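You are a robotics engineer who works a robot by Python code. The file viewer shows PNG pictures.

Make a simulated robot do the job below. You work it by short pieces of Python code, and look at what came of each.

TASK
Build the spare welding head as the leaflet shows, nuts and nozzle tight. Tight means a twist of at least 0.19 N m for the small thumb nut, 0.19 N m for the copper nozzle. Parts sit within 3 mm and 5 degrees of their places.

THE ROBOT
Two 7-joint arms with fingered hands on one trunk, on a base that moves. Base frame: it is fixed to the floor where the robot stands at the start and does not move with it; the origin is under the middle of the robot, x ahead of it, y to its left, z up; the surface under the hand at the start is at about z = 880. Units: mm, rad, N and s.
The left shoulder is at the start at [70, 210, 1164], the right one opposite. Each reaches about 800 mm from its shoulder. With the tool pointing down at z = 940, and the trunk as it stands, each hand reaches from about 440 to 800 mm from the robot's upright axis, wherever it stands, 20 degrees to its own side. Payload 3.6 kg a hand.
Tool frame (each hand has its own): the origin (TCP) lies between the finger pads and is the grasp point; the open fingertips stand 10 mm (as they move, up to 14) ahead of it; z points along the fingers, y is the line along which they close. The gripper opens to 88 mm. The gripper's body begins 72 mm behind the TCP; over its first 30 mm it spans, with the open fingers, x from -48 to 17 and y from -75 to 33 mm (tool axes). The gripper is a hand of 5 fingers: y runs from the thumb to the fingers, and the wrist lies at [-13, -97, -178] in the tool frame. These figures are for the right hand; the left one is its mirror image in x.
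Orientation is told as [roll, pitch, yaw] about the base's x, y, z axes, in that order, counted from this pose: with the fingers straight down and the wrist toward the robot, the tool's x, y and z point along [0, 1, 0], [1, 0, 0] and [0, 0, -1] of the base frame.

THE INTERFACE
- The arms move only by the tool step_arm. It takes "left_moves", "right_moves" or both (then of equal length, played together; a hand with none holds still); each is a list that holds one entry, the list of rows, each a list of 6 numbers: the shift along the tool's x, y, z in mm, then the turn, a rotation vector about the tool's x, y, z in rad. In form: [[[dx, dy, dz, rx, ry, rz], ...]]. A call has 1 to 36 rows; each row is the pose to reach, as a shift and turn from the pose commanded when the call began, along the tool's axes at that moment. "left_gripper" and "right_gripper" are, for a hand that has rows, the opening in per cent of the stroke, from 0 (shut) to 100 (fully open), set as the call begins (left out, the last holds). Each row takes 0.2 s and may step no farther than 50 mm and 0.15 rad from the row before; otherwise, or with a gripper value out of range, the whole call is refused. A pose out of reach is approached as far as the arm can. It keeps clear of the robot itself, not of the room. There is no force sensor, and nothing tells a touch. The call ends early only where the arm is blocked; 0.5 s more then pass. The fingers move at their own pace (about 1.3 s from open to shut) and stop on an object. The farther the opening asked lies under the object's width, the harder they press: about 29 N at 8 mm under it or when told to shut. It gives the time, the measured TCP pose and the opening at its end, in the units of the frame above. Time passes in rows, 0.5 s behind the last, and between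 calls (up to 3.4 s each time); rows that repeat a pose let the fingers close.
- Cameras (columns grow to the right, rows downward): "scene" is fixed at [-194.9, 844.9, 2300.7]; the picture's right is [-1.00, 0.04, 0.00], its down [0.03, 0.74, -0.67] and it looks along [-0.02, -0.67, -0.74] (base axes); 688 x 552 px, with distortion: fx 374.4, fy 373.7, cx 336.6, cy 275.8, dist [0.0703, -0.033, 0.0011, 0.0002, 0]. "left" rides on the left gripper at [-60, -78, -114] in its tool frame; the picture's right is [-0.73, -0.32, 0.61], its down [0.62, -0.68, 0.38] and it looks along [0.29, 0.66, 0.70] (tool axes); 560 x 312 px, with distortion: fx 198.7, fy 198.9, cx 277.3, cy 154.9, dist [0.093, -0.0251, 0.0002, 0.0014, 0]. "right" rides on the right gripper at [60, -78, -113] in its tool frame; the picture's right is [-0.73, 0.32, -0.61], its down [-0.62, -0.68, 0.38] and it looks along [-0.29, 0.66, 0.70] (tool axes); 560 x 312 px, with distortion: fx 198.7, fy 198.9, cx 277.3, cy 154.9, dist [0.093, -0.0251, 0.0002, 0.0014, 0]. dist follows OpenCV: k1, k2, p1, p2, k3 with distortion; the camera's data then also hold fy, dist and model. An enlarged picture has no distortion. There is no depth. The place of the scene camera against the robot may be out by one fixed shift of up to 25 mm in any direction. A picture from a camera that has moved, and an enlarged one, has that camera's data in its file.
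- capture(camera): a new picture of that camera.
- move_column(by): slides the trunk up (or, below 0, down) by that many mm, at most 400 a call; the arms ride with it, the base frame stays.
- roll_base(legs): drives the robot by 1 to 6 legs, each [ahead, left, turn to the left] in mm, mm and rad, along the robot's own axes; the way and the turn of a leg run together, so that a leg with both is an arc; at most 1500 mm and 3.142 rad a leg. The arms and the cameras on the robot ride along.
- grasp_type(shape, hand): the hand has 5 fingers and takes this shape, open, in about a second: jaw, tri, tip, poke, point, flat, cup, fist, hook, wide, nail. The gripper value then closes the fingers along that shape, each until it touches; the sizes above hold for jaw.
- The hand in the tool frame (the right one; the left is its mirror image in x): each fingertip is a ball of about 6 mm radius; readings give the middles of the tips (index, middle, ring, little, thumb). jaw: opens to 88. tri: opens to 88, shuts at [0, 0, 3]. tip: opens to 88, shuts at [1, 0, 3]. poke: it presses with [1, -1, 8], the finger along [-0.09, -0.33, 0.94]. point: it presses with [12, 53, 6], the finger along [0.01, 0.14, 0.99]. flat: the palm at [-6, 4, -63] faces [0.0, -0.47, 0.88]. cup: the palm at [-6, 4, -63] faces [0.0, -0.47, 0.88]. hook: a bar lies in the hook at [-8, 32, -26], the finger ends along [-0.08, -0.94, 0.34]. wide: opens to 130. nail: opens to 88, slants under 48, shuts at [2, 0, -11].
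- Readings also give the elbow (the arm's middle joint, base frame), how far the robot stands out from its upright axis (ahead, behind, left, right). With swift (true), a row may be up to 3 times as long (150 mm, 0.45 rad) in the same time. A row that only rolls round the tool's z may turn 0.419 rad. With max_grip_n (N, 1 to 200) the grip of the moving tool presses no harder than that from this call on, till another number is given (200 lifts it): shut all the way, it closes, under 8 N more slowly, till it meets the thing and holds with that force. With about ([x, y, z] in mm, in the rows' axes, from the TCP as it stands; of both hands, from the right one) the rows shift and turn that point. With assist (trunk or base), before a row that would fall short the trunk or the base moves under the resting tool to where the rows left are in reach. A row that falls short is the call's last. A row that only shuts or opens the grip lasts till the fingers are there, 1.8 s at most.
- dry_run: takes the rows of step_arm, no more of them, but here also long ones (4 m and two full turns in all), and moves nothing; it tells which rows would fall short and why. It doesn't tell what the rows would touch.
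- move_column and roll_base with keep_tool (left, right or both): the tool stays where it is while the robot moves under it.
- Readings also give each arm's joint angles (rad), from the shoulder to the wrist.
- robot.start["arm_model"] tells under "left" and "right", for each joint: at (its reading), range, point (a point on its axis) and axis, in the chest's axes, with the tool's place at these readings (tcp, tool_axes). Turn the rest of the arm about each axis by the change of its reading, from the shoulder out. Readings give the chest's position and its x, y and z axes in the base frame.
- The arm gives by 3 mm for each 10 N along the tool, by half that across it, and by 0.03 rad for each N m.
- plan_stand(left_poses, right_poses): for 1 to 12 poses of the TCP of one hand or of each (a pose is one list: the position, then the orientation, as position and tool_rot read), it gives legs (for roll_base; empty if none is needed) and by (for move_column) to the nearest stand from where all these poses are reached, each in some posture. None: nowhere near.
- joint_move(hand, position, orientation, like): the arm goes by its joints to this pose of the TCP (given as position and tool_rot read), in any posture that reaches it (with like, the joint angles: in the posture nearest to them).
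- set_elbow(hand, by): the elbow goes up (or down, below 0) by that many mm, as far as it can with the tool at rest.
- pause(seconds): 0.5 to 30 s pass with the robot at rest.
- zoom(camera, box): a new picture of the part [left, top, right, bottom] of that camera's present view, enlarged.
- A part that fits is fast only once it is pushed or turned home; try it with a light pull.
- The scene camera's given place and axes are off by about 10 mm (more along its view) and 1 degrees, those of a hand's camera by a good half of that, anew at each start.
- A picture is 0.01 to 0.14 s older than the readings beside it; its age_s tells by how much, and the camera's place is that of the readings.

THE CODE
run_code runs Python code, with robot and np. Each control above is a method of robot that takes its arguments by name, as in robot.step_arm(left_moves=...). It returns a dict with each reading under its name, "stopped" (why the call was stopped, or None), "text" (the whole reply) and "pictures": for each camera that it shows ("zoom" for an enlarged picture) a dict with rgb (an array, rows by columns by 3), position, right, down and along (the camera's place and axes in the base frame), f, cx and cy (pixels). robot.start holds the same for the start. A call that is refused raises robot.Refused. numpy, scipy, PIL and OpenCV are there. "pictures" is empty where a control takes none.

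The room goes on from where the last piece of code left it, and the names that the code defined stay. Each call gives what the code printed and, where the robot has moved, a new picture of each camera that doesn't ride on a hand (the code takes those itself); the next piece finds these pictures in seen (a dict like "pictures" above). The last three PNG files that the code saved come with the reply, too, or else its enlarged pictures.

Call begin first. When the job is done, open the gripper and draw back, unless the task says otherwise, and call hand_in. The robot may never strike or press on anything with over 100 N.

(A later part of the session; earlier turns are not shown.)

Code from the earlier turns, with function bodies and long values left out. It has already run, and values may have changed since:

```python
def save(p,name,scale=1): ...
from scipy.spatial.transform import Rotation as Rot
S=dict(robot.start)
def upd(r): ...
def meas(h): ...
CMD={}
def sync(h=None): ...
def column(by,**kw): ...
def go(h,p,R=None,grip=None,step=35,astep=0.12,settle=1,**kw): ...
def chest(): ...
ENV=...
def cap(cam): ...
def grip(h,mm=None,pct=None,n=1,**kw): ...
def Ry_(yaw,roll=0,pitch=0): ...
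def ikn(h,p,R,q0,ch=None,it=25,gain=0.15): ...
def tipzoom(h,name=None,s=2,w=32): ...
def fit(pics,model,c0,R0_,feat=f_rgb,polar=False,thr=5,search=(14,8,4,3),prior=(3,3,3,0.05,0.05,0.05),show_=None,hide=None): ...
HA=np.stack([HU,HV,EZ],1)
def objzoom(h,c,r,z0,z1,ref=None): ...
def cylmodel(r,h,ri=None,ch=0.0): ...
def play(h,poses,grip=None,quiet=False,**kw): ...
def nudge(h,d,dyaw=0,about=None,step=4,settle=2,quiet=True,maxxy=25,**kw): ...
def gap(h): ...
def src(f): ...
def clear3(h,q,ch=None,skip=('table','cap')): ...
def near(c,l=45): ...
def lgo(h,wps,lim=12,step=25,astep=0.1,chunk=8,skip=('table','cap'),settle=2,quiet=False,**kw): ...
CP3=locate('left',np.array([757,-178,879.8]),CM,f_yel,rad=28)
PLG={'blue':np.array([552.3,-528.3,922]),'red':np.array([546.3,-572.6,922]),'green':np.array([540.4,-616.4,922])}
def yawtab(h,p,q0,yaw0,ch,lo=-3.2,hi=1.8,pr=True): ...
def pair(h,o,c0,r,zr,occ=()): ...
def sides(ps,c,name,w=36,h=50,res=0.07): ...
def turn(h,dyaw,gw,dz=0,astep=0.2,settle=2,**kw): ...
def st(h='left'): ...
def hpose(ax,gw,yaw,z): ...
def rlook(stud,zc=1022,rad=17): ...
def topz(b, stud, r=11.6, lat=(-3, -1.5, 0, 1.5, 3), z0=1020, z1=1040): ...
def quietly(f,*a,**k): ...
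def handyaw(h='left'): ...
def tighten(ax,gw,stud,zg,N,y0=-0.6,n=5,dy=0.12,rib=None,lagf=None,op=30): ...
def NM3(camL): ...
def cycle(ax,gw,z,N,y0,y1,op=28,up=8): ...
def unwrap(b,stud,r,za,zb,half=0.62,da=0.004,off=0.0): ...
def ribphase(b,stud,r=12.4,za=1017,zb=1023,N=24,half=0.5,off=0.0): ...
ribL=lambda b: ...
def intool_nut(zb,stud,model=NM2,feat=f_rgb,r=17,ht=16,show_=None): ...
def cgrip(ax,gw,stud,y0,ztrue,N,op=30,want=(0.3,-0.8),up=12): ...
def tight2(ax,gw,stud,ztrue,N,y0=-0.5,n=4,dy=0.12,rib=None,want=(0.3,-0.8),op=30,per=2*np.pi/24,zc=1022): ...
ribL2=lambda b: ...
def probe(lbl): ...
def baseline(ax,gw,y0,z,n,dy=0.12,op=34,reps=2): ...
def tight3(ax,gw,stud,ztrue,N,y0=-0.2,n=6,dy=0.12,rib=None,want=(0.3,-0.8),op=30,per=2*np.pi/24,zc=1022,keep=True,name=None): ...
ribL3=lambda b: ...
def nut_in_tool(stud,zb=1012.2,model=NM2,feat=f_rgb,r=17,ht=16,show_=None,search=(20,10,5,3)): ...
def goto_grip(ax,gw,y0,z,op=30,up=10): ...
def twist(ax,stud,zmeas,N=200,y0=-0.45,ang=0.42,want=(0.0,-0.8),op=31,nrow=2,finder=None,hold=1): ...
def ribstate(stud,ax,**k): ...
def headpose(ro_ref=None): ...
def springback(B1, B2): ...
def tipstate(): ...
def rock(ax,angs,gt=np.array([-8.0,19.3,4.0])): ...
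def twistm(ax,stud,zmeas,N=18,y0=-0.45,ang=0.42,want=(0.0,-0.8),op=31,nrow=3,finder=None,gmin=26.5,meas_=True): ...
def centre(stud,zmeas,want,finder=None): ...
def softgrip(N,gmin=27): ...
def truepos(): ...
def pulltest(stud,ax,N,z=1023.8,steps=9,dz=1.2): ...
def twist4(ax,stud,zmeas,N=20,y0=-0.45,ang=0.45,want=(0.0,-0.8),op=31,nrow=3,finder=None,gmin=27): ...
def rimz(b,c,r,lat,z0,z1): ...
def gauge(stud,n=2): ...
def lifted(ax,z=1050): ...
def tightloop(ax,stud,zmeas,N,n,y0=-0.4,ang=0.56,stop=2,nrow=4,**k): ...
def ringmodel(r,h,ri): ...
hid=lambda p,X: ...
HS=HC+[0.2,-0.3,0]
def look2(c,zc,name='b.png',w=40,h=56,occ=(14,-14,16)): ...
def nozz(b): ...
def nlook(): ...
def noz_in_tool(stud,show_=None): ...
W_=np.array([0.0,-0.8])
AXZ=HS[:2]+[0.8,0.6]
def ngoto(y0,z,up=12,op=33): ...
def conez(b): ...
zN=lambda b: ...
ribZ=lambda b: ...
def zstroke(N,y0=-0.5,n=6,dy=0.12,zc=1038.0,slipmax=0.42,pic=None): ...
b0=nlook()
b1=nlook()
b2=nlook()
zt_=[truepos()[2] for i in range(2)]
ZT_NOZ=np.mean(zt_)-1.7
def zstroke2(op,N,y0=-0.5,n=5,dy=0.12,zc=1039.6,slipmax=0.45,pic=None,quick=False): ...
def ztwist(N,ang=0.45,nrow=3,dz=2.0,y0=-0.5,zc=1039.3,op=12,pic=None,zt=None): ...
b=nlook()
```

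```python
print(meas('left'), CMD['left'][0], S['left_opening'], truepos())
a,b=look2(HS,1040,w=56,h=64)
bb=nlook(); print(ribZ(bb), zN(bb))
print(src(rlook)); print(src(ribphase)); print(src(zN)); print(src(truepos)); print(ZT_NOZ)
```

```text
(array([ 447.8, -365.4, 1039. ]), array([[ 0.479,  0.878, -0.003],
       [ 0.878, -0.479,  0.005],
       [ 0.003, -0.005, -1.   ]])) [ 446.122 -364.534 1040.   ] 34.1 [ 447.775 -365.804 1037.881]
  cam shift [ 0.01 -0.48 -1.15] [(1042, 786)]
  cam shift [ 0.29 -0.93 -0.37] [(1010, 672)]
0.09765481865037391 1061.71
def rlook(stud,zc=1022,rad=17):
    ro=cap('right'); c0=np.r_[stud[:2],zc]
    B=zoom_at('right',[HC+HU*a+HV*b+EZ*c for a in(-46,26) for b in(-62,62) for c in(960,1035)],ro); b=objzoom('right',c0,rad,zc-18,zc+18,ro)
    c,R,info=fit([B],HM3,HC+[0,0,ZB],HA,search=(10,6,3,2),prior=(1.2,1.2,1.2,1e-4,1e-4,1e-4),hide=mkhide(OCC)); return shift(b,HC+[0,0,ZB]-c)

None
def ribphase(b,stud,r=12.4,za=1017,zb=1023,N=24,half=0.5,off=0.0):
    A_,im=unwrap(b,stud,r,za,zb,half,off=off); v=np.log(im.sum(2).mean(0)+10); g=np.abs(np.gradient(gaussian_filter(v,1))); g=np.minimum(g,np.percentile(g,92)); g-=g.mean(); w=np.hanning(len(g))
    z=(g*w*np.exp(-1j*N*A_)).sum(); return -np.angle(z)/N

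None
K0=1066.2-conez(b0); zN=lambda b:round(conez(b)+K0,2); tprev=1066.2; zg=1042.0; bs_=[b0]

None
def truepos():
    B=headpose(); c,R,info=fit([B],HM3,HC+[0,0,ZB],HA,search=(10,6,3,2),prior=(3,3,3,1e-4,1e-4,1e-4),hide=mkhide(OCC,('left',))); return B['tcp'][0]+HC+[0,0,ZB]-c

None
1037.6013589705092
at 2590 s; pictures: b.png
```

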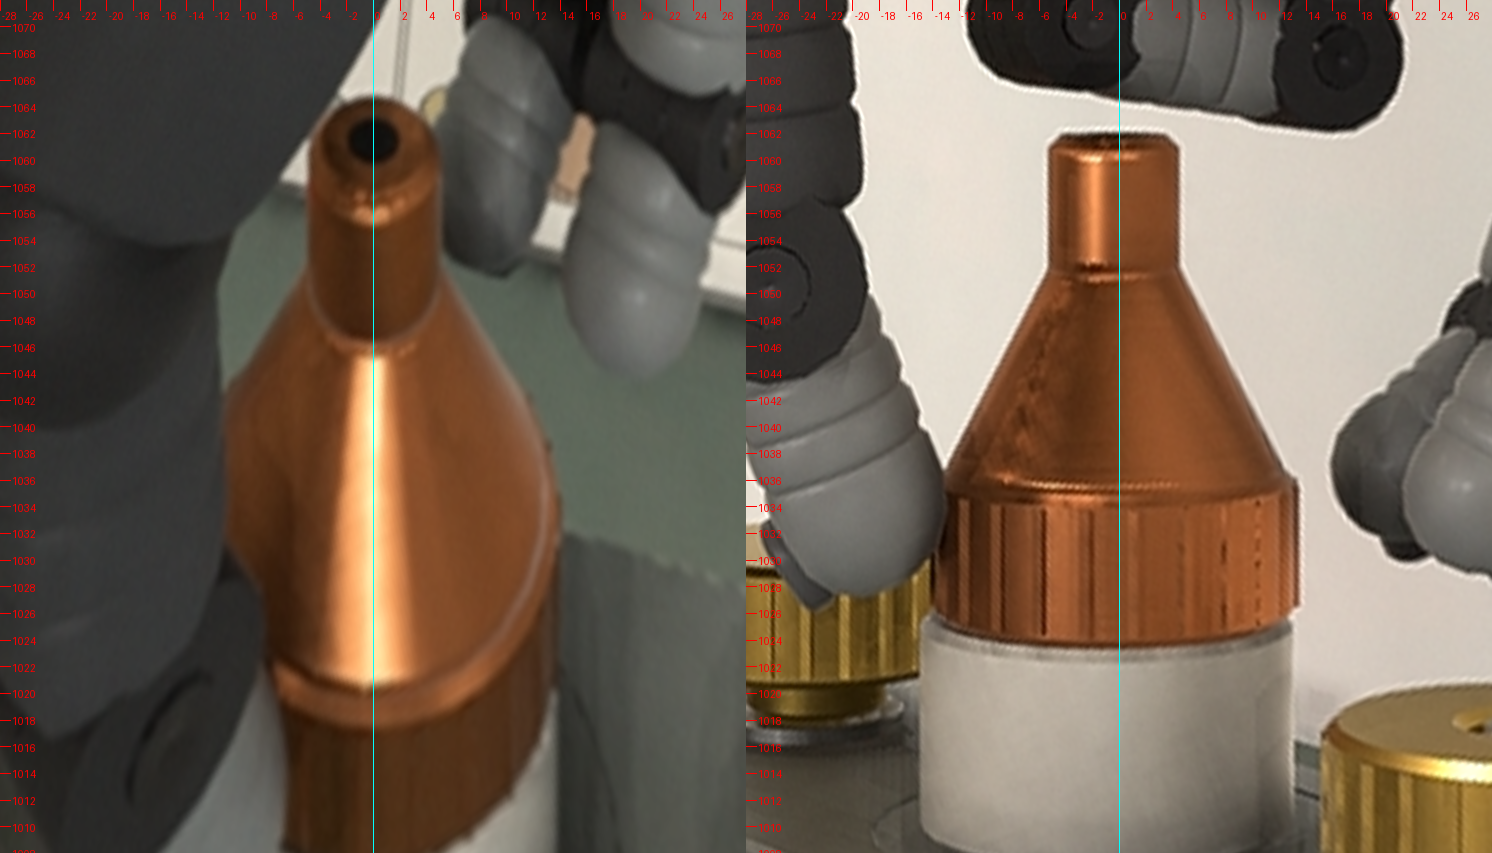

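```python
print(AXZ,W_,HS); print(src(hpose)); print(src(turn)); print(np.array(S['left_fingertips']))
p,R=meas('left'); F=np.array(S['left_fingertips']); print((p+F@R.T).round(1))
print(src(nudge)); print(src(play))
```

```text
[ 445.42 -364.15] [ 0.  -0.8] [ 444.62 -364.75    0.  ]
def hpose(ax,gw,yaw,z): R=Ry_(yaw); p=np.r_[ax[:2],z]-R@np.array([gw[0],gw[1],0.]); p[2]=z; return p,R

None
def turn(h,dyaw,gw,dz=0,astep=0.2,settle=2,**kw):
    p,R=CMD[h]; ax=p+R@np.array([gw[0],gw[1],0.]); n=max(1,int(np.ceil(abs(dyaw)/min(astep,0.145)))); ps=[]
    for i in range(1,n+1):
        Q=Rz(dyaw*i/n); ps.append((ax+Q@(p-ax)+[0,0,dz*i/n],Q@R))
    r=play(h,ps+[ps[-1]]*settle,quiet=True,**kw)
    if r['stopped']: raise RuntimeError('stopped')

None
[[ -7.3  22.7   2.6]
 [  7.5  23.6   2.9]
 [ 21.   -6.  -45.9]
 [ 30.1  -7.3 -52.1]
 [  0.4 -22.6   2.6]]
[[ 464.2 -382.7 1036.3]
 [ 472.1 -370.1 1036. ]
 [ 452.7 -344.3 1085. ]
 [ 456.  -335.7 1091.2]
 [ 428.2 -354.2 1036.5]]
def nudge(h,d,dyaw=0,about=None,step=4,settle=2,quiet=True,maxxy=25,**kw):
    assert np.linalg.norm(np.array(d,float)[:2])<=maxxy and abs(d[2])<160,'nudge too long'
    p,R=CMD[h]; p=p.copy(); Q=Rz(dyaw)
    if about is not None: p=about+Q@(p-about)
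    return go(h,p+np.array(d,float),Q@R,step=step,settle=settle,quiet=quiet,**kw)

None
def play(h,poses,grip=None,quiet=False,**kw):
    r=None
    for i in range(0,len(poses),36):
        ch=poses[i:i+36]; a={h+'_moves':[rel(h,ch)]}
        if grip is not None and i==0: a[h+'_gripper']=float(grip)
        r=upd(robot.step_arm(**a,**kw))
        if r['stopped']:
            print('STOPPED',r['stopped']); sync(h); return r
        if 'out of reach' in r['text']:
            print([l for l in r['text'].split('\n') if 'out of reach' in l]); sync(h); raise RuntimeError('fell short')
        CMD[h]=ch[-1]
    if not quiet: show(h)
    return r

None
at 2590 s; pictures: none, as the robot has not moved
```

```python
def zcentre(zt=None,n=3):
    zt=zt or ZT_NOZ
    for i in range(n):
        tp=truepos(); R=CMD['left'][1]; want=np.r_[HS[:2],zt]-R@np.array([W_[0],W_[1],0.]); e=want-tp
        print('err',e.round(1))
        if np.abs(e).max()<0.6: break
        nudge('left',np.clip(e,-3,3),step=2,settle=2)
zcentre()
a,b=look2(HS,1040,w=56,h=64)
```

```text
err [-2.5  0.7 -0.3]
err [-0.3 -1.  -0.3]
err [-0.1 -0.8 -0.3]
  cam shift [-0.43 -0.76  0.11] [(1036, 746)]
  cam shift [ 0.16 -1.06 -0.4 ] [(1009, 667)]
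at 2592 s; pictures: scene, b.png
```

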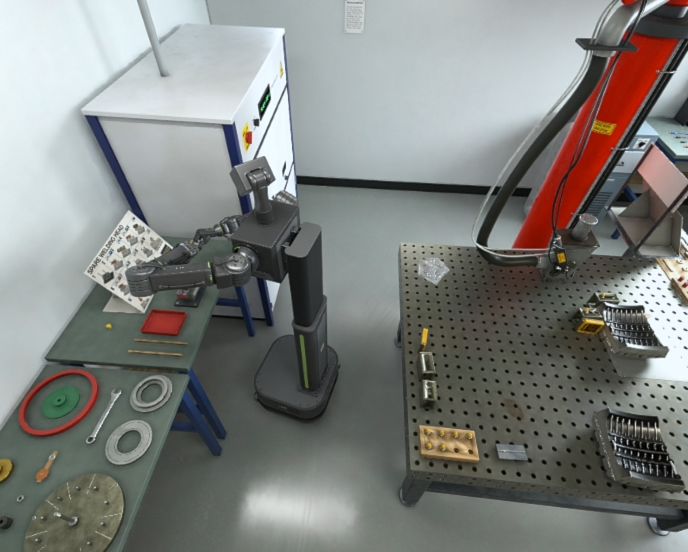

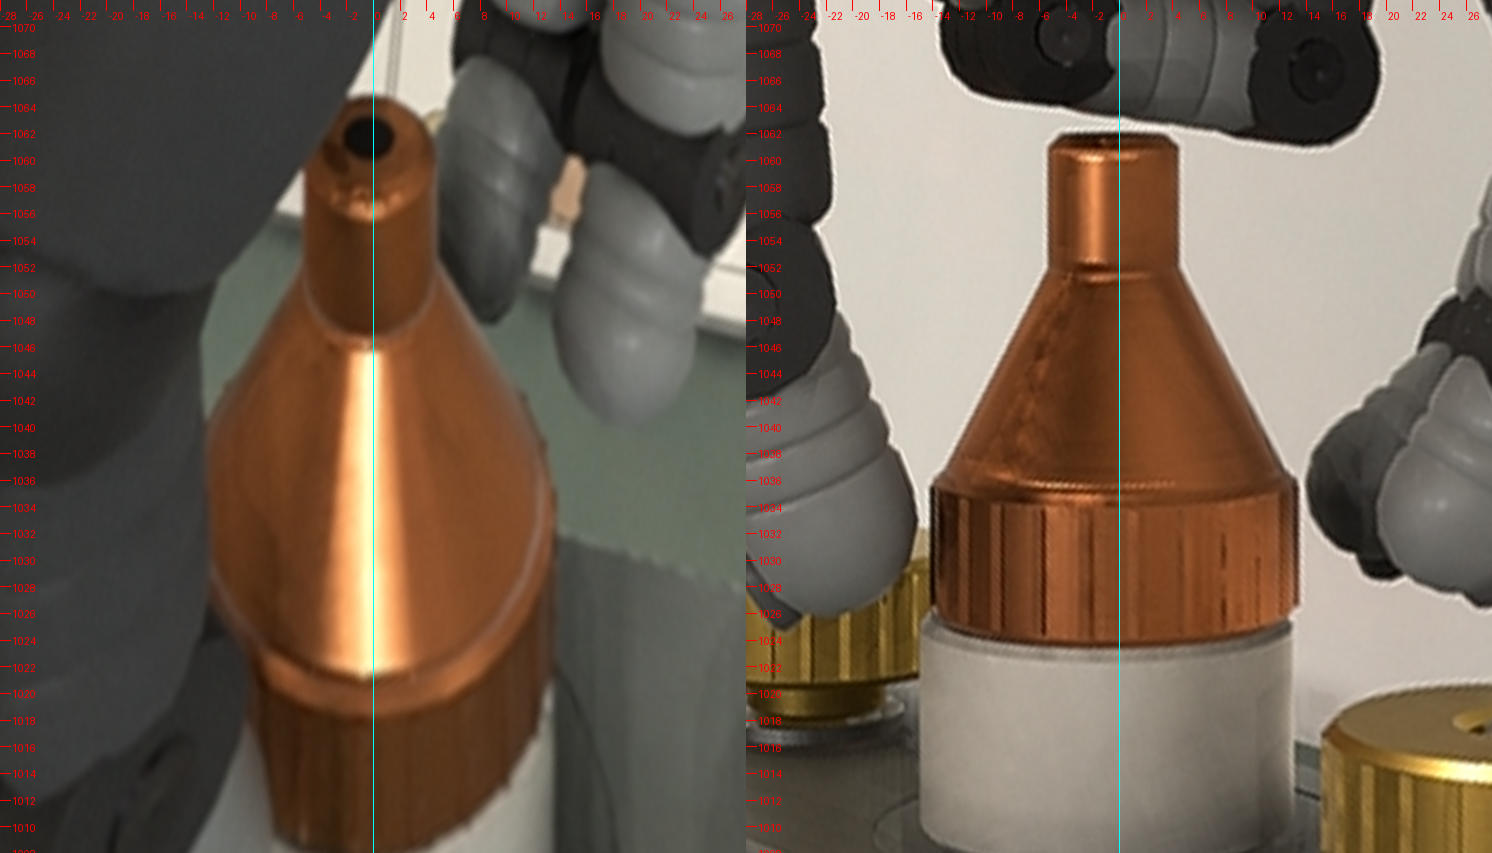

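```python
def zst3(N,n=4,dy=0.11,pic='b.png',slipmax=0.40):
    ok=quietly(softgrip,N,29)
    if not ok[0]: quietly(grip,'left',33,n=2,max_grip_n=200); print('bad grip',ok); return
    b=nlook(); b0=b; ph=ribZ(b); phs=[round(ph,3)]; adv=[]; gs=[]; th_=[]
    for i in range(n):
        turn('left',-dy,W_,settle=1); b=nlook(); p2=ribZ(b); d=((ph-p2)+0.05)%0.2618-0.05; ph=p2; phs.append(round(p2,3)); adv.append(d); gs.append(gap('left')); th_.append(S['left_fingertips'][4][0])
        if dy*(i+1)-sum(adv)>slipmax or gap('left')<ok[2]-2.5: break
    m1=meas('left')[0]; quietly(grip,'left',33,n=2,max_grip_n=200); e=meas('left')[0]-CMD['left'][0]
    b2=nlook(); print('N',N,'gaps',ok[1:],gs,'phases',phs,'after %.3f'%ribZ(b2),'thumb x',th_,'m',m1,'err',e.round(1),'top',zN(b2))
    if pic: sides((b0,b),np.r_[HS[:2],1036],pic,50,36,0.075)
zst3(14)
```

```text
bad grip (False, 27.9, 27.9)
at 2595 s; pictures: scene
```

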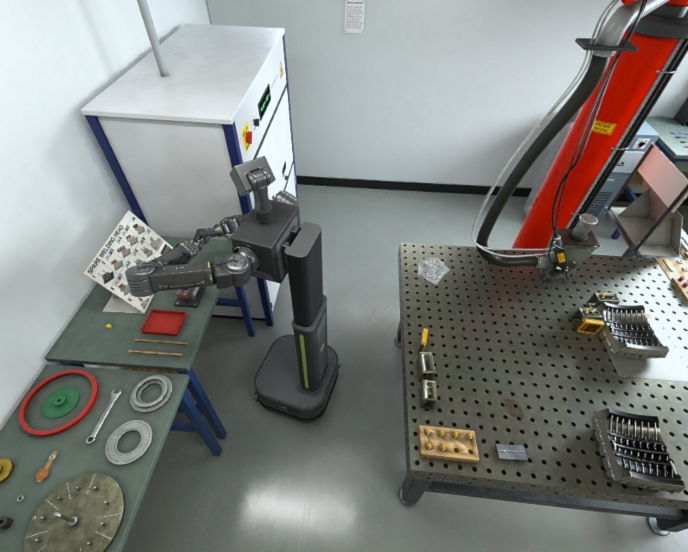

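```python
zcentre(n=2)
grip('left',24,n=2,max_grip_n=5); print(gap('left'),meas('left')[0],CMD['left'][0])
a,b=look2(HS,1040,w=56,h=64); print(ribZ(nlook()))
```

```text
err [1.2 0.6 0.1]
err [-0.1 -0.4 -0.2]
left opening 24.4 [[-6.5, 16.1, 3.3], [6.9, 15.6, 2.1], [0.0, -20.0, 1.9]]
35.9 [ 445.5 -364.  1039.3] [ 444.429 -365.095 1039.249]
  cam shift [-0.53 -0.44 -1.56] [(1035, 735)]
  cam shift [ 0.15 -1.05 -0.32] [(1002, 683)]
0.09861859874229639
at 2598 s; pictures: scene, b.png
```

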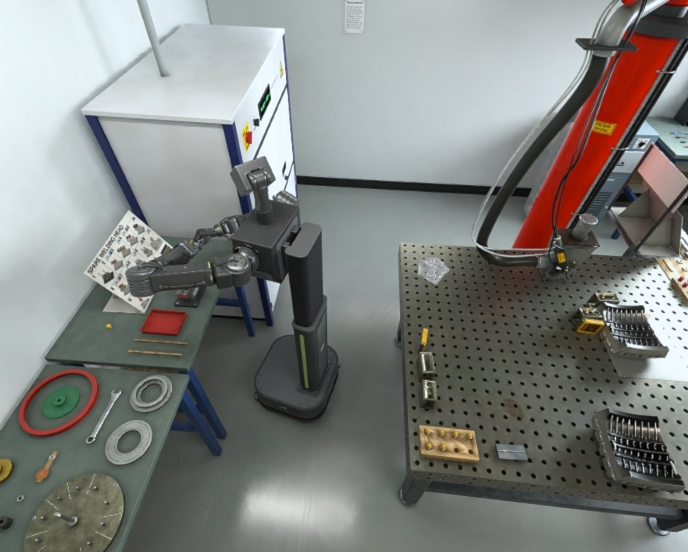

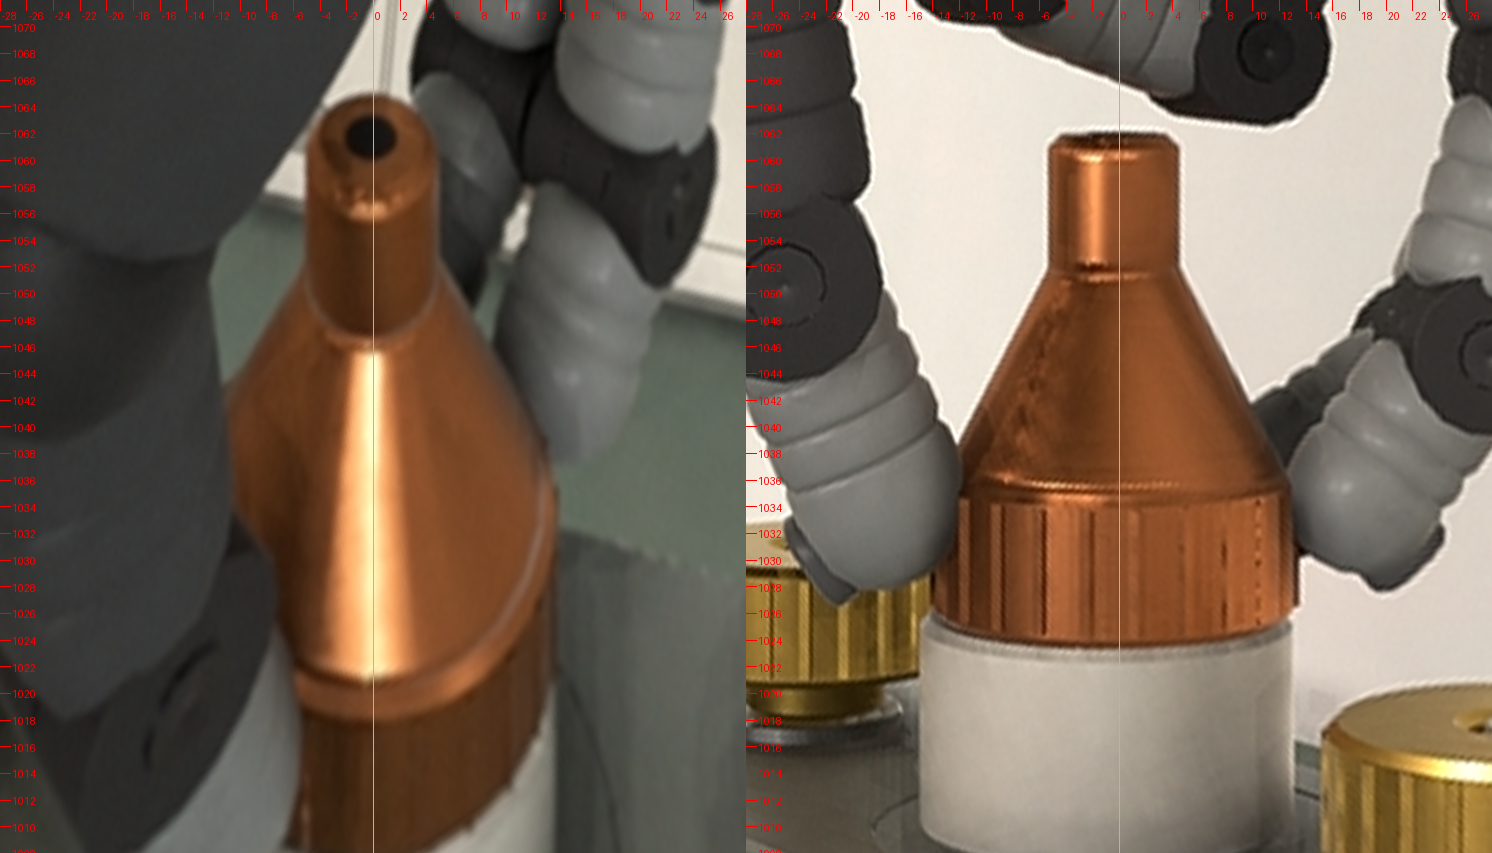

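```python
grip('left',33,n=2,max_grip_n=200)
nudge('left',[0,0,-2.0],step=1,settle=2); print(truepos())
grip('left',24,n=2,max_grip_n=5); print(gap('left'),meas('left')[0],CMD['left'][0])
grip('left',18,n=3,max_grip_n=5); print(gap('left'),meas('left')[0],CMD['left'][0])
a,b=look2(HS,1040,w=56,h=64); print(ribZ(nlook()))
```

```text
left opening 32.4 [[-6.5, 22.2, 4.0], [7.6, 21.8, 2.7], [1.1, -23.2, 2.1]]
[ 446.615 -364.531 1035.926]
left opening 25.1 [[-7.5, 16.1, 2.7], [7.1, 17.4, 1.7], [-0.1, -19.6, 2.6]]
36.4 [ 444.9 -364.  1036.4] [ 444.429 -365.095 1037.249]
left opening 21.8 [[-8.0, 15.0, 2.9], [7.6, 15.4, 2.5], [0.3, -18.7, 2.2]]
33.9 [ 444.9 -365.3 1037.7] [ 444.429 -365.095 1037.249]
  cam shift [ 0.52 -2.17 -0.19] [(1016, 762)]
  cam shift [ 0.13 -0.93 -0.41] [(1003, 677)]
0.10241116614321273
at 2603 s; pictures: scene, b.png
```

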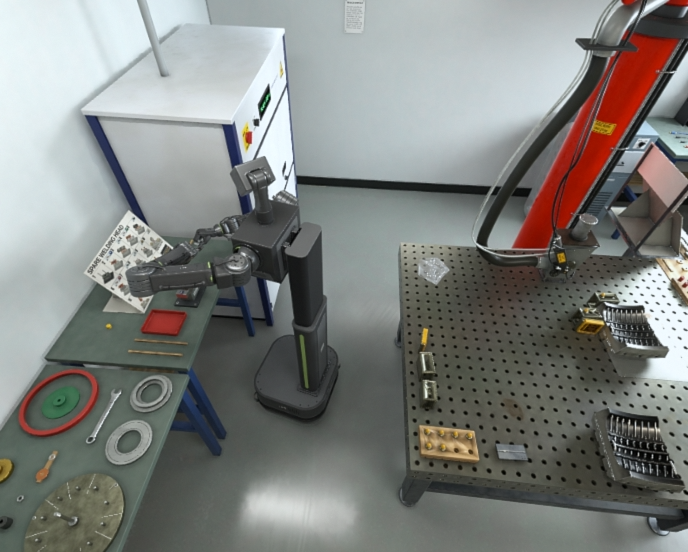

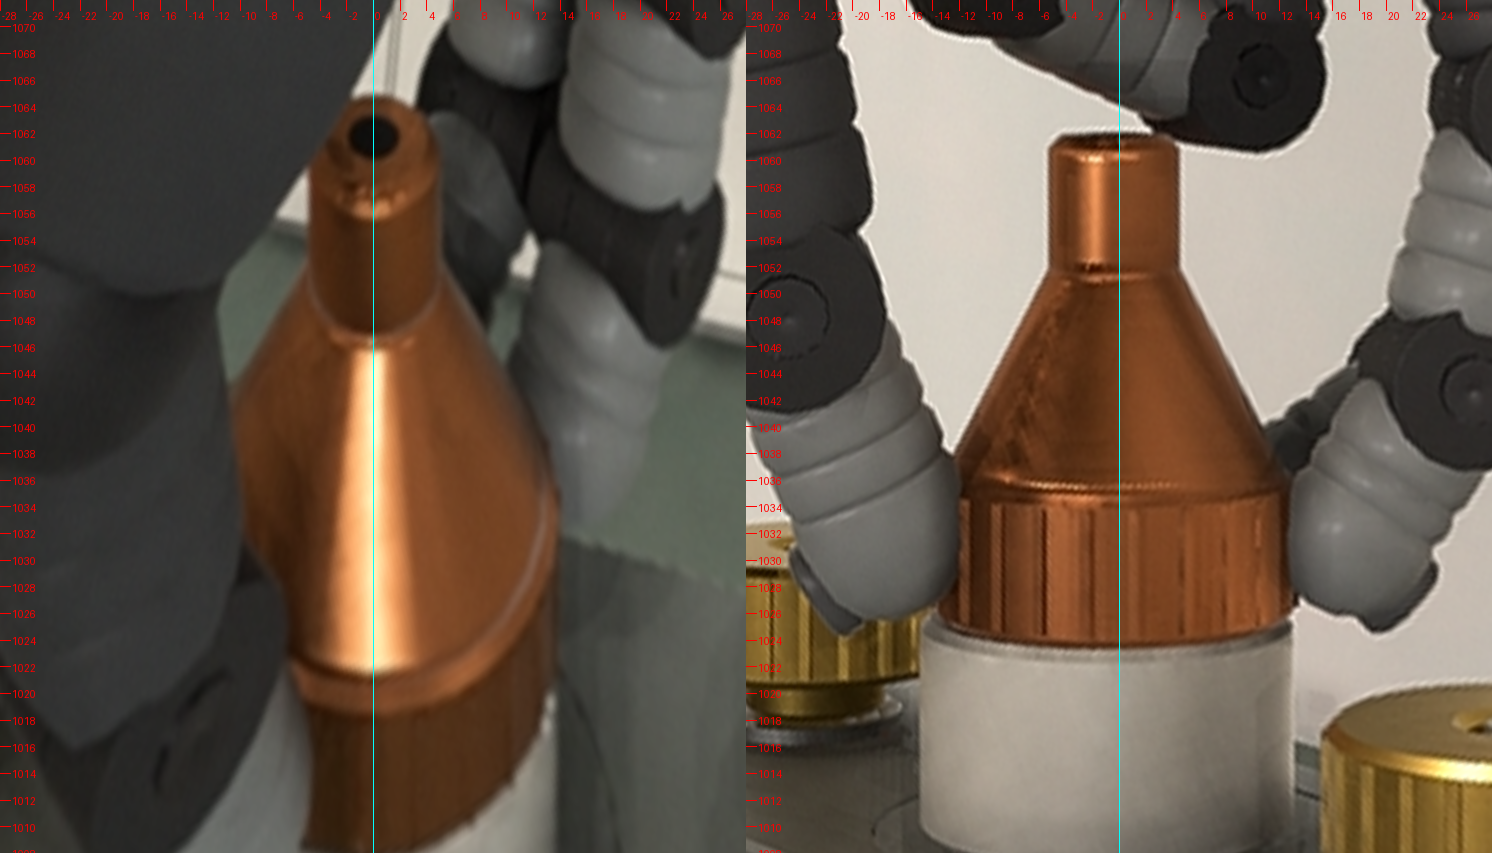

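```python
grip('left',15,n=3,max_grip_n=14); g0=gap('left'); print(g0,meas('left')[0])
def ztrack(g0,n=4,dy=0.11,pic='b.png',slipmax=0.40):
    b=nlook(); b0=b; ph=ribZ(b); phs=[round(ph,3)]; adv=[]; gs=[]; th_=[]
    for i in range(n):
        turn('left',-dy,W_,settle=1); b=nlook(); p2=ribZ(b); d=((ph-p2)+0.05)%0.2618-0.05; ph=p2; phs.append(round(p2,3)); adv.append(d); gs.append(gap('left')); th_.append(S['left_fingertips'][4][0])
        if dy*(i+1)-sum(adv)>slipmax or gap('left')<g0-2.5: break
    m1=meas('left')[0]; quietly(grip,'left',33,n=2,max_grip_n=200); e=meas('left')[0]-CMD['left'][0]
    b2=nlook(); print('gaps',g0,gs,'phases',phs,'after %.3f'%ribZ(b2),'thumb x',th_,'m',m1,'err',e.round(1),'top',zN(b2))
    if pic: sides((b0,b),np.r_[HS[:2],1036],pic,50,36,0.075)
if g0>29: ztrack(g0)
else: grip('left',33,n=2,max_grip_n=200)
```

```text
left opening 20.3 [[-7.9, 14.2, 3.1], [8.0, 14.0, 1.6], [-0.1, -17.7, 1.2]]
31.8 [ 444.6 -365.3 1037.5]
gaps 31.8 [32.3, 32.1, 32.1, 32.2] phases [np.float64(0.105), np.float64(0.107), np.float64(0.104), np.float64(0.092), np.float64(0.096)] after 0.099 thumb x [-1.9, -2.8, -2.8, 2.3] m [ 445.8 -364.6 1036.5] err [2.  1.8 0.3] top 1061.71
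at 2609 s; pictures: scene, b.png
```

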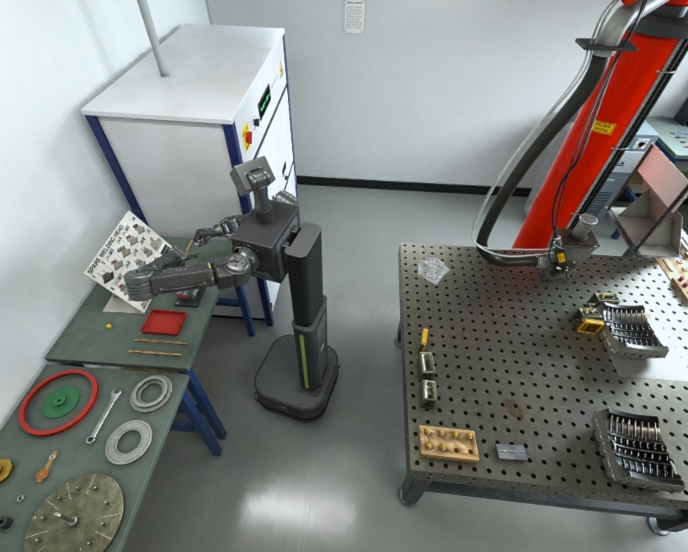

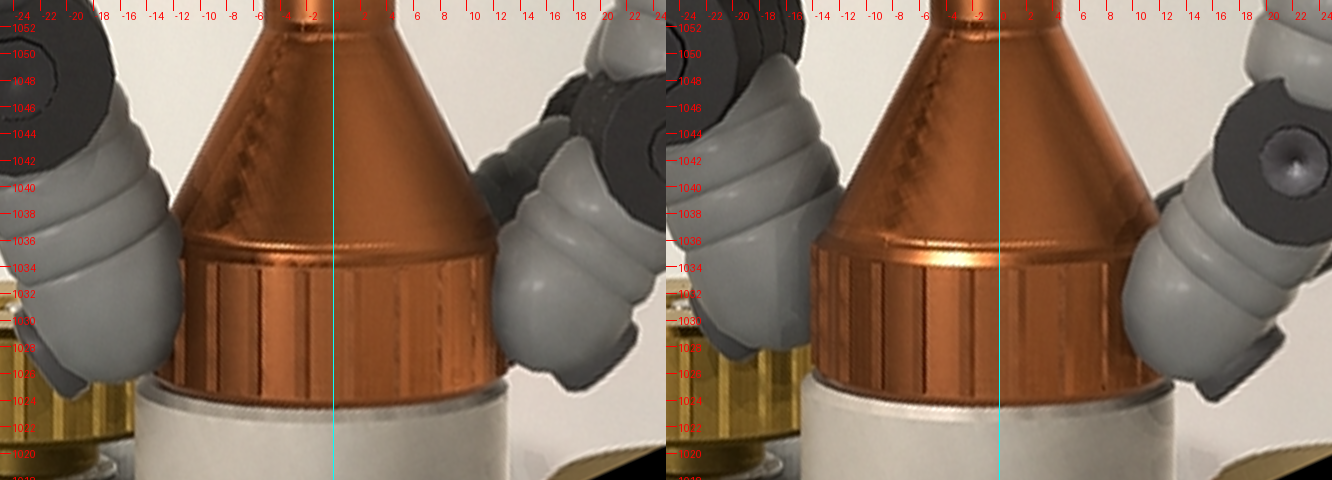

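```python
def zclean(N,op=13):
    quietly(ngoto,-0.5,1038.0); zcentre(1035.9)
    quietly(grip,'left',24,n=2,max_grip_n=5); quietly(grip,'left',18,n=3,max_grip_n=5); g1=gap('left')
    if g1<32: quietly(grip,'left',33,n=2,max_grip_n=200); print('bad',g1); return
    quietly(grip,'left',op,n=3,max_grip_n=N); g0=gap('left'); print(g1,g0)
    if g0>29.5: ztrack(g0)
    else: grip('left',33,n=2,max_grip_n=200)
zclean(17)
```

```text
err [-2.7 -0.3 -0.8]
err [ 0.3 -0.7  0.4]
err [-0.9  2.4  1.2]
34.6 33.1
gaps 33.1 [31.4, 30.6, 28.9] phases [np.float64(0.102), np.float64(0.1), np.float64(0.093), np.float64(0.094)] after 0.104 thumb x [-2.7, 0.7, -0.1] m [ 445.8 -360.3 1036.6] err [ 2.9  0.4 -1.5] top 1061.71
at 2623 s; pictures: scene, b.png
```

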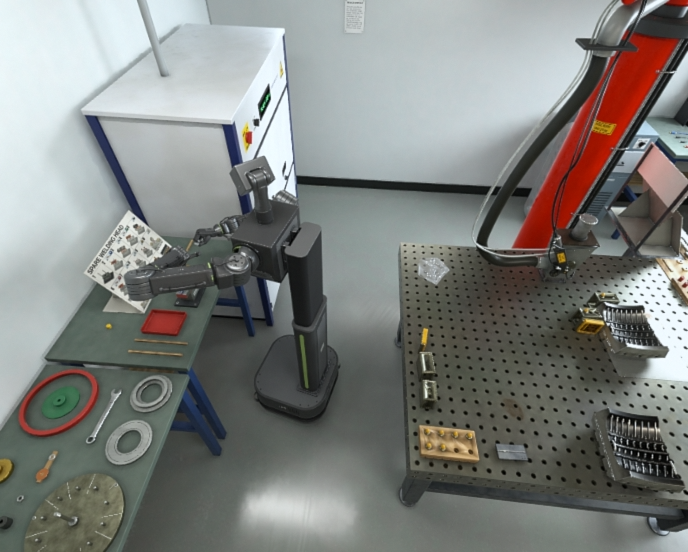

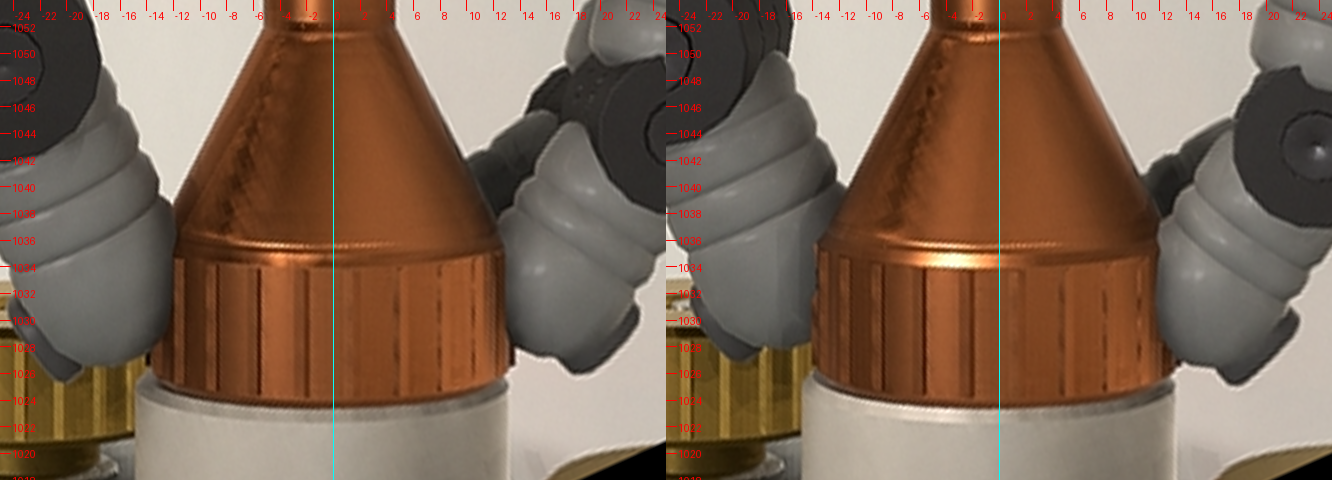

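```python
quietly(ngoto,-0.5,1040.0); nudge('left',[0,0,70],step=8); print(meas('left')[0])
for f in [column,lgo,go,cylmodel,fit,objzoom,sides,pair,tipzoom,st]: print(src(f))
print(S['chest_position'] if 'chest_position' in S else [k for k in S.keys()])
```

```text
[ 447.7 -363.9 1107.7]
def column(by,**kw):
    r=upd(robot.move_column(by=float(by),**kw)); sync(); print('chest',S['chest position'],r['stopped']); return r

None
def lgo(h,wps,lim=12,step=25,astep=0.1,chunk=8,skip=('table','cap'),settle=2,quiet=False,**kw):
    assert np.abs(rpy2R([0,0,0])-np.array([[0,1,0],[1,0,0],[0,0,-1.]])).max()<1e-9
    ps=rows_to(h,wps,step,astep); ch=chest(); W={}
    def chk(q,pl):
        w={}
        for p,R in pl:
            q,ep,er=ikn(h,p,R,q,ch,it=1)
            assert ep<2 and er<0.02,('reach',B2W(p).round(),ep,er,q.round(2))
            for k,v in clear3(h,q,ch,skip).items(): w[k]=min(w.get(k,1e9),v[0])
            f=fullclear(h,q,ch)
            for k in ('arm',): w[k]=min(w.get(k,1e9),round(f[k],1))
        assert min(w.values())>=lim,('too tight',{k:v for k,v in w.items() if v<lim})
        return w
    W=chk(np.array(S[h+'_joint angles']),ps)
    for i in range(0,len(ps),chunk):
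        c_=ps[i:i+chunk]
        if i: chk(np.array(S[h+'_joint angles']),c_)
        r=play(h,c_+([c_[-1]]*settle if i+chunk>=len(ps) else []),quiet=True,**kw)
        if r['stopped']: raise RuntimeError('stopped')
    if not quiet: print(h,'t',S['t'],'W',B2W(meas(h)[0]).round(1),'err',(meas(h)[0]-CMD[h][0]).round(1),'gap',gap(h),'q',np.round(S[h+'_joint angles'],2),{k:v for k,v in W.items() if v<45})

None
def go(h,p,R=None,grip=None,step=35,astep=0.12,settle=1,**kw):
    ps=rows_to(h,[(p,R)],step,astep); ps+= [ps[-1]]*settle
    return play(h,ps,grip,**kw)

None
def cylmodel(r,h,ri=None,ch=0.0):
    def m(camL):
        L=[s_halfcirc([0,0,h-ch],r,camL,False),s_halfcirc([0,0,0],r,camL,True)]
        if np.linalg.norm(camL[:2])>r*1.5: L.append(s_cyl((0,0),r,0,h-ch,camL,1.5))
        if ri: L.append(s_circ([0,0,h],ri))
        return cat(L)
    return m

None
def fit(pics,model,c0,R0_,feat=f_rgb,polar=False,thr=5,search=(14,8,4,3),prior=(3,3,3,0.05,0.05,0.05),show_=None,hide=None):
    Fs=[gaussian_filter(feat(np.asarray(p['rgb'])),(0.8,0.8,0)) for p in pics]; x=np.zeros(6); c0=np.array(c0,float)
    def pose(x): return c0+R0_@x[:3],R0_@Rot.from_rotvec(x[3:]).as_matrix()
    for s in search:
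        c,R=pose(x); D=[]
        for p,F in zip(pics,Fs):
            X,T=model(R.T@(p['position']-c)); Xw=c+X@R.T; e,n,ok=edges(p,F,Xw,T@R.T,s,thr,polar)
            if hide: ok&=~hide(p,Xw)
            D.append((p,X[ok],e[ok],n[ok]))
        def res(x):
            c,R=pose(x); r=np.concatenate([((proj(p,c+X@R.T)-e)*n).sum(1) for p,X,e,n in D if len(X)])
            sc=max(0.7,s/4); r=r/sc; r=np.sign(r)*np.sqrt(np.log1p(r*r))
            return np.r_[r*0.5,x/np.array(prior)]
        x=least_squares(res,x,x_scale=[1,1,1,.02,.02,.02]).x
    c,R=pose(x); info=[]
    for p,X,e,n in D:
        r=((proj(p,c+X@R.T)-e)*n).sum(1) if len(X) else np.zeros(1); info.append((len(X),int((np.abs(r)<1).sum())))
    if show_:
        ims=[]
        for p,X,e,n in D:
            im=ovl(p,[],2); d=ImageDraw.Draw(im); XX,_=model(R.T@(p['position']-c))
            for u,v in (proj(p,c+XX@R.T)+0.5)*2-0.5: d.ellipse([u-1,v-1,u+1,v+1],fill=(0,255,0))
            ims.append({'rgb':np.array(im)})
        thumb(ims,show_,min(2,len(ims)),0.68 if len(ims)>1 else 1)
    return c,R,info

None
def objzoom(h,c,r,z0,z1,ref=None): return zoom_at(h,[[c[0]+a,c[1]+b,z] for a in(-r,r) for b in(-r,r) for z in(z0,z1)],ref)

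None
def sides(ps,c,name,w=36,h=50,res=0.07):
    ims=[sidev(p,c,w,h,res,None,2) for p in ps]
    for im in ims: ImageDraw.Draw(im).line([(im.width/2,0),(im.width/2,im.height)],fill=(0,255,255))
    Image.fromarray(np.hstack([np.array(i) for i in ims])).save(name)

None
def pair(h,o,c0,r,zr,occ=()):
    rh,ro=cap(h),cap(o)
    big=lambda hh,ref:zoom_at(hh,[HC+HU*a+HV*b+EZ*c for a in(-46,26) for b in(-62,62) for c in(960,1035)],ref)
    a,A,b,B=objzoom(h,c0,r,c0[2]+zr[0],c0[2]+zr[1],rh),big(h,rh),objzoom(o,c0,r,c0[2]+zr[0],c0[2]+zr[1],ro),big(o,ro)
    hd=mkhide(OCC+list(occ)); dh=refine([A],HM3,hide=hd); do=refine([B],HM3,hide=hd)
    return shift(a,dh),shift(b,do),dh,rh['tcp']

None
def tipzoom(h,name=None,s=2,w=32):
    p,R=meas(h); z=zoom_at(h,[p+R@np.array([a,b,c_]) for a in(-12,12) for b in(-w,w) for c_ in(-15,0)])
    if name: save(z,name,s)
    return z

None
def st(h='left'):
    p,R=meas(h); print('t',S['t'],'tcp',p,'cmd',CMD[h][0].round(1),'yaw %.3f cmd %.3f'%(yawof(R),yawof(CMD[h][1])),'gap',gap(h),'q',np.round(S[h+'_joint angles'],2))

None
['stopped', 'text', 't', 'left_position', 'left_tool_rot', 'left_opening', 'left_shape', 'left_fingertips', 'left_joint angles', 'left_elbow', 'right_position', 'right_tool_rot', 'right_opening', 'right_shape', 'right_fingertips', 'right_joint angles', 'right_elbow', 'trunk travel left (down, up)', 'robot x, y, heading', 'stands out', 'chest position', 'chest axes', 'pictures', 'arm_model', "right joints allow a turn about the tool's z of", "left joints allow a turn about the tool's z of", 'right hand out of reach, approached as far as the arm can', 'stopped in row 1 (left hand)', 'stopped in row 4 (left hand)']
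at 2629 s; pictures: scene
```

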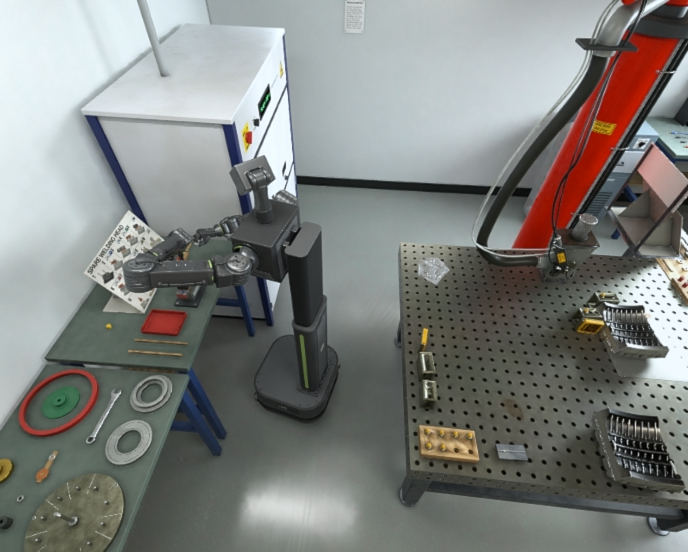

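```python
print(ENV.keys() if isinstance(ENV,dict) else ENV); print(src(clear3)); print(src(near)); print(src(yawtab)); print(S['chest position'],S['trunk travel left (down, up)'])
print(clear3('left',np.array(S['left_joint angles']),chest(),('table',)))
print(clear3('right',np.array(S['right_joint angles']),chest(),()))
print(CP3,PLG)
```

```text
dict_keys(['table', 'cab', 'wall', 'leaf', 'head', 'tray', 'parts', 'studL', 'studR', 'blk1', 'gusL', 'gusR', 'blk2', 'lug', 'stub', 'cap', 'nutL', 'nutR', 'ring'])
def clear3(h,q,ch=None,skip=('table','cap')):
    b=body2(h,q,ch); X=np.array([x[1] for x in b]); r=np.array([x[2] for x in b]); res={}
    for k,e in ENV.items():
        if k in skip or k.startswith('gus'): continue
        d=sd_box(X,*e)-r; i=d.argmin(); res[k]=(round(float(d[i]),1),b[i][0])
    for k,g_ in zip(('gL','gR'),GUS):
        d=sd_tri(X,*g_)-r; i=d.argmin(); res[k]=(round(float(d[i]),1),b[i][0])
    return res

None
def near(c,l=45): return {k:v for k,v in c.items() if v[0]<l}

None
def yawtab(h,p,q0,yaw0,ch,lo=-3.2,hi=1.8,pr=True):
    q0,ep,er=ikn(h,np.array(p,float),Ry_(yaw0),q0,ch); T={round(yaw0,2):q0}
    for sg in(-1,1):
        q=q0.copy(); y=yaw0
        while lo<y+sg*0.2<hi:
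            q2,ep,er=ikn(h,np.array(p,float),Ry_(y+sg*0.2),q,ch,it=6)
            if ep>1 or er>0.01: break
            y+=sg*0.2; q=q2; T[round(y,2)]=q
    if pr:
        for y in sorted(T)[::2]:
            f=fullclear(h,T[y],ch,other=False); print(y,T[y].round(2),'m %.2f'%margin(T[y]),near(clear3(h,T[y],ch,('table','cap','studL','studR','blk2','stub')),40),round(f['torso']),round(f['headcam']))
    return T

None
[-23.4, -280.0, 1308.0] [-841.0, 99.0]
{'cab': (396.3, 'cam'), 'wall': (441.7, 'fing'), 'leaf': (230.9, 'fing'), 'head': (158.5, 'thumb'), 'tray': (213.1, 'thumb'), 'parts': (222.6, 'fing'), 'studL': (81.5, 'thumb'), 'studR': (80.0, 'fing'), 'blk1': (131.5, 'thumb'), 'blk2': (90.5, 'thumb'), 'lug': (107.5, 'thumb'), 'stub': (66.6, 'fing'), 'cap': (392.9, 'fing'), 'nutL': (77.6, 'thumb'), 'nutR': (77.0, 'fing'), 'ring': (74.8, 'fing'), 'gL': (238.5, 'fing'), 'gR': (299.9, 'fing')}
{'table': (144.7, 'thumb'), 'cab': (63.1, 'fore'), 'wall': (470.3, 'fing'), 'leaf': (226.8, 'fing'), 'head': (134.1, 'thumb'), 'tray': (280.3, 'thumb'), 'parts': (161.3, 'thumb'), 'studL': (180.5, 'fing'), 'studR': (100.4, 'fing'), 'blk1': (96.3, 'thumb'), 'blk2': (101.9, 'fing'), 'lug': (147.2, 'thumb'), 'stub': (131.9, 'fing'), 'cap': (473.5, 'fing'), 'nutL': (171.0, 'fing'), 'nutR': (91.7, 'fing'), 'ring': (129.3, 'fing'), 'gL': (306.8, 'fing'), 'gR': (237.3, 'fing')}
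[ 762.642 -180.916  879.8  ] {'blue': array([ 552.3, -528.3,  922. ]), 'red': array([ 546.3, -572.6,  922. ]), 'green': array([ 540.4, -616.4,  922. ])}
at 2629 s; pictures: none, as the robot has not moved
```

```python
ENV['noz']=(np.r_[HS[:2],1025.],HA,np.array([-13.5,-13.5,0]),np.array([13.5,13.5,12])); ENV['noztip']=(np.r_[HS[:2],1025.],HA,np.array([-8,-8,0]),np.array([8,8,37]))
ENV['cap']=(np.r_[CP3[:2],0],np.eye(3),[-9,-9,880],[9,9,894])
lgo('left',[(np.array([560,-230,1110.]),Ry_(-0.3)),(np.array([660,-170,1080.]),Ry_(-0.2))])
ch=chest(); by=1270-ch[0][2]; print(by)
ch2=(ch[0]+[0,0,by],ch[1])
print(near(clear3('right',np.array(S['right_joint angles']),ch2,()),90), near(clear3('left',np.array(S['left_joint angles']),ch2,()),90))
q=np.array(S['left_joint angles'])
for z in (1000,960,920,890):
    q,ep,er=ikn('left',np.r_[CP3[:2],z],Ry_(-0.2),q,ch2,it=12); print(z,q.round(2),round(ep,1),round(er,3),near(clear3('left',q,ch2),60))
```

```text
left t 2633.3 W [ 299.2  621.4 1079.6] err [-0.7  1.  -0.4] gap 45.2 q [ 1.9   1.04 -2.16  1.64  1.16 -0.82  1.  ] {'noztip': 43.8}
-32.59999999999991
{'cab': (64.2, 'fore'), 'studR': (88.3, 'fing'), 'blk1': (76.8, 'thumb'), 'blk2': (84.5, 'fing'), 'nutR': (78.5, 'fing')} {'leaf': (77.1, 'fing')}
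1000 [ 1.61  0.7  -2.05  0.93  1.54 -0.64  0.55] 0.0 0.0 {}
960 [ 1.51  0.67 -2.02  0.85  1.53 -0.58  0.54] 0.1 0.0 {'leaf': (50.6, 'cam')}
920 [ 1.4   0.61 -1.98  0.73  1.55 -0.53  0.48] 0.0 0.0 {'leaf': (32.3, 'cam')}
890 [ 1.31  0.55 -1.93  0.59  1.62 -0.49  0.37] 0.0 0.0 {'leaf': (19.8, 'cam')}
at 2633 s; pictures: scene
```

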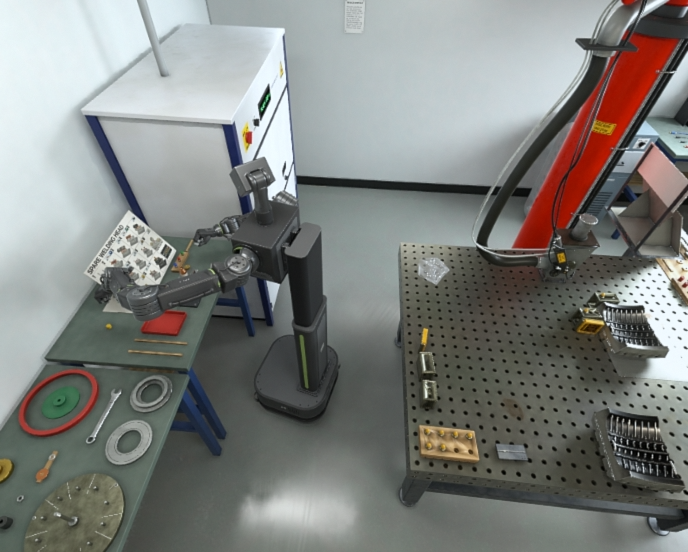

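```python
column(-35)
for yw in (-0.2,-0.4,-0.6):
    q=np.array(S['left_joint angles'])
    for z in (1000,940,890): q,ep,er=ikn('left',np.r_[CP3[:2],z],Ry_(yw),q,chest(),it=12)
    print(yw,q.round(2),round(ep,1),round(er,3),near(clear3('left',q,chest()),60))
c=cap('left'); save(c,'a.png',2); c=cap('right'); save(c,'b.png',2)
```

```text
chest [-22.7, -279.0, 1272.0] None
-0.2 [ 1.31  0.55 -1.93  0.58  1.65 -0.48  0.35] 0.1 0.0 {'leaf': (19.9, 'cam')}
-0.4 [ 1.26  0.52 -1.8   0.43  1.96 -0.52 -0.23] 0.0 0.0 {'leaf': (38.6, 'cam')}
-0.6 [ 1.2   0.38 -1.56  0.09  2.17 -0.71 -0.84] 9.0 0.005 {}
at 2634 s; pictures: scene, a.png, b.png
```

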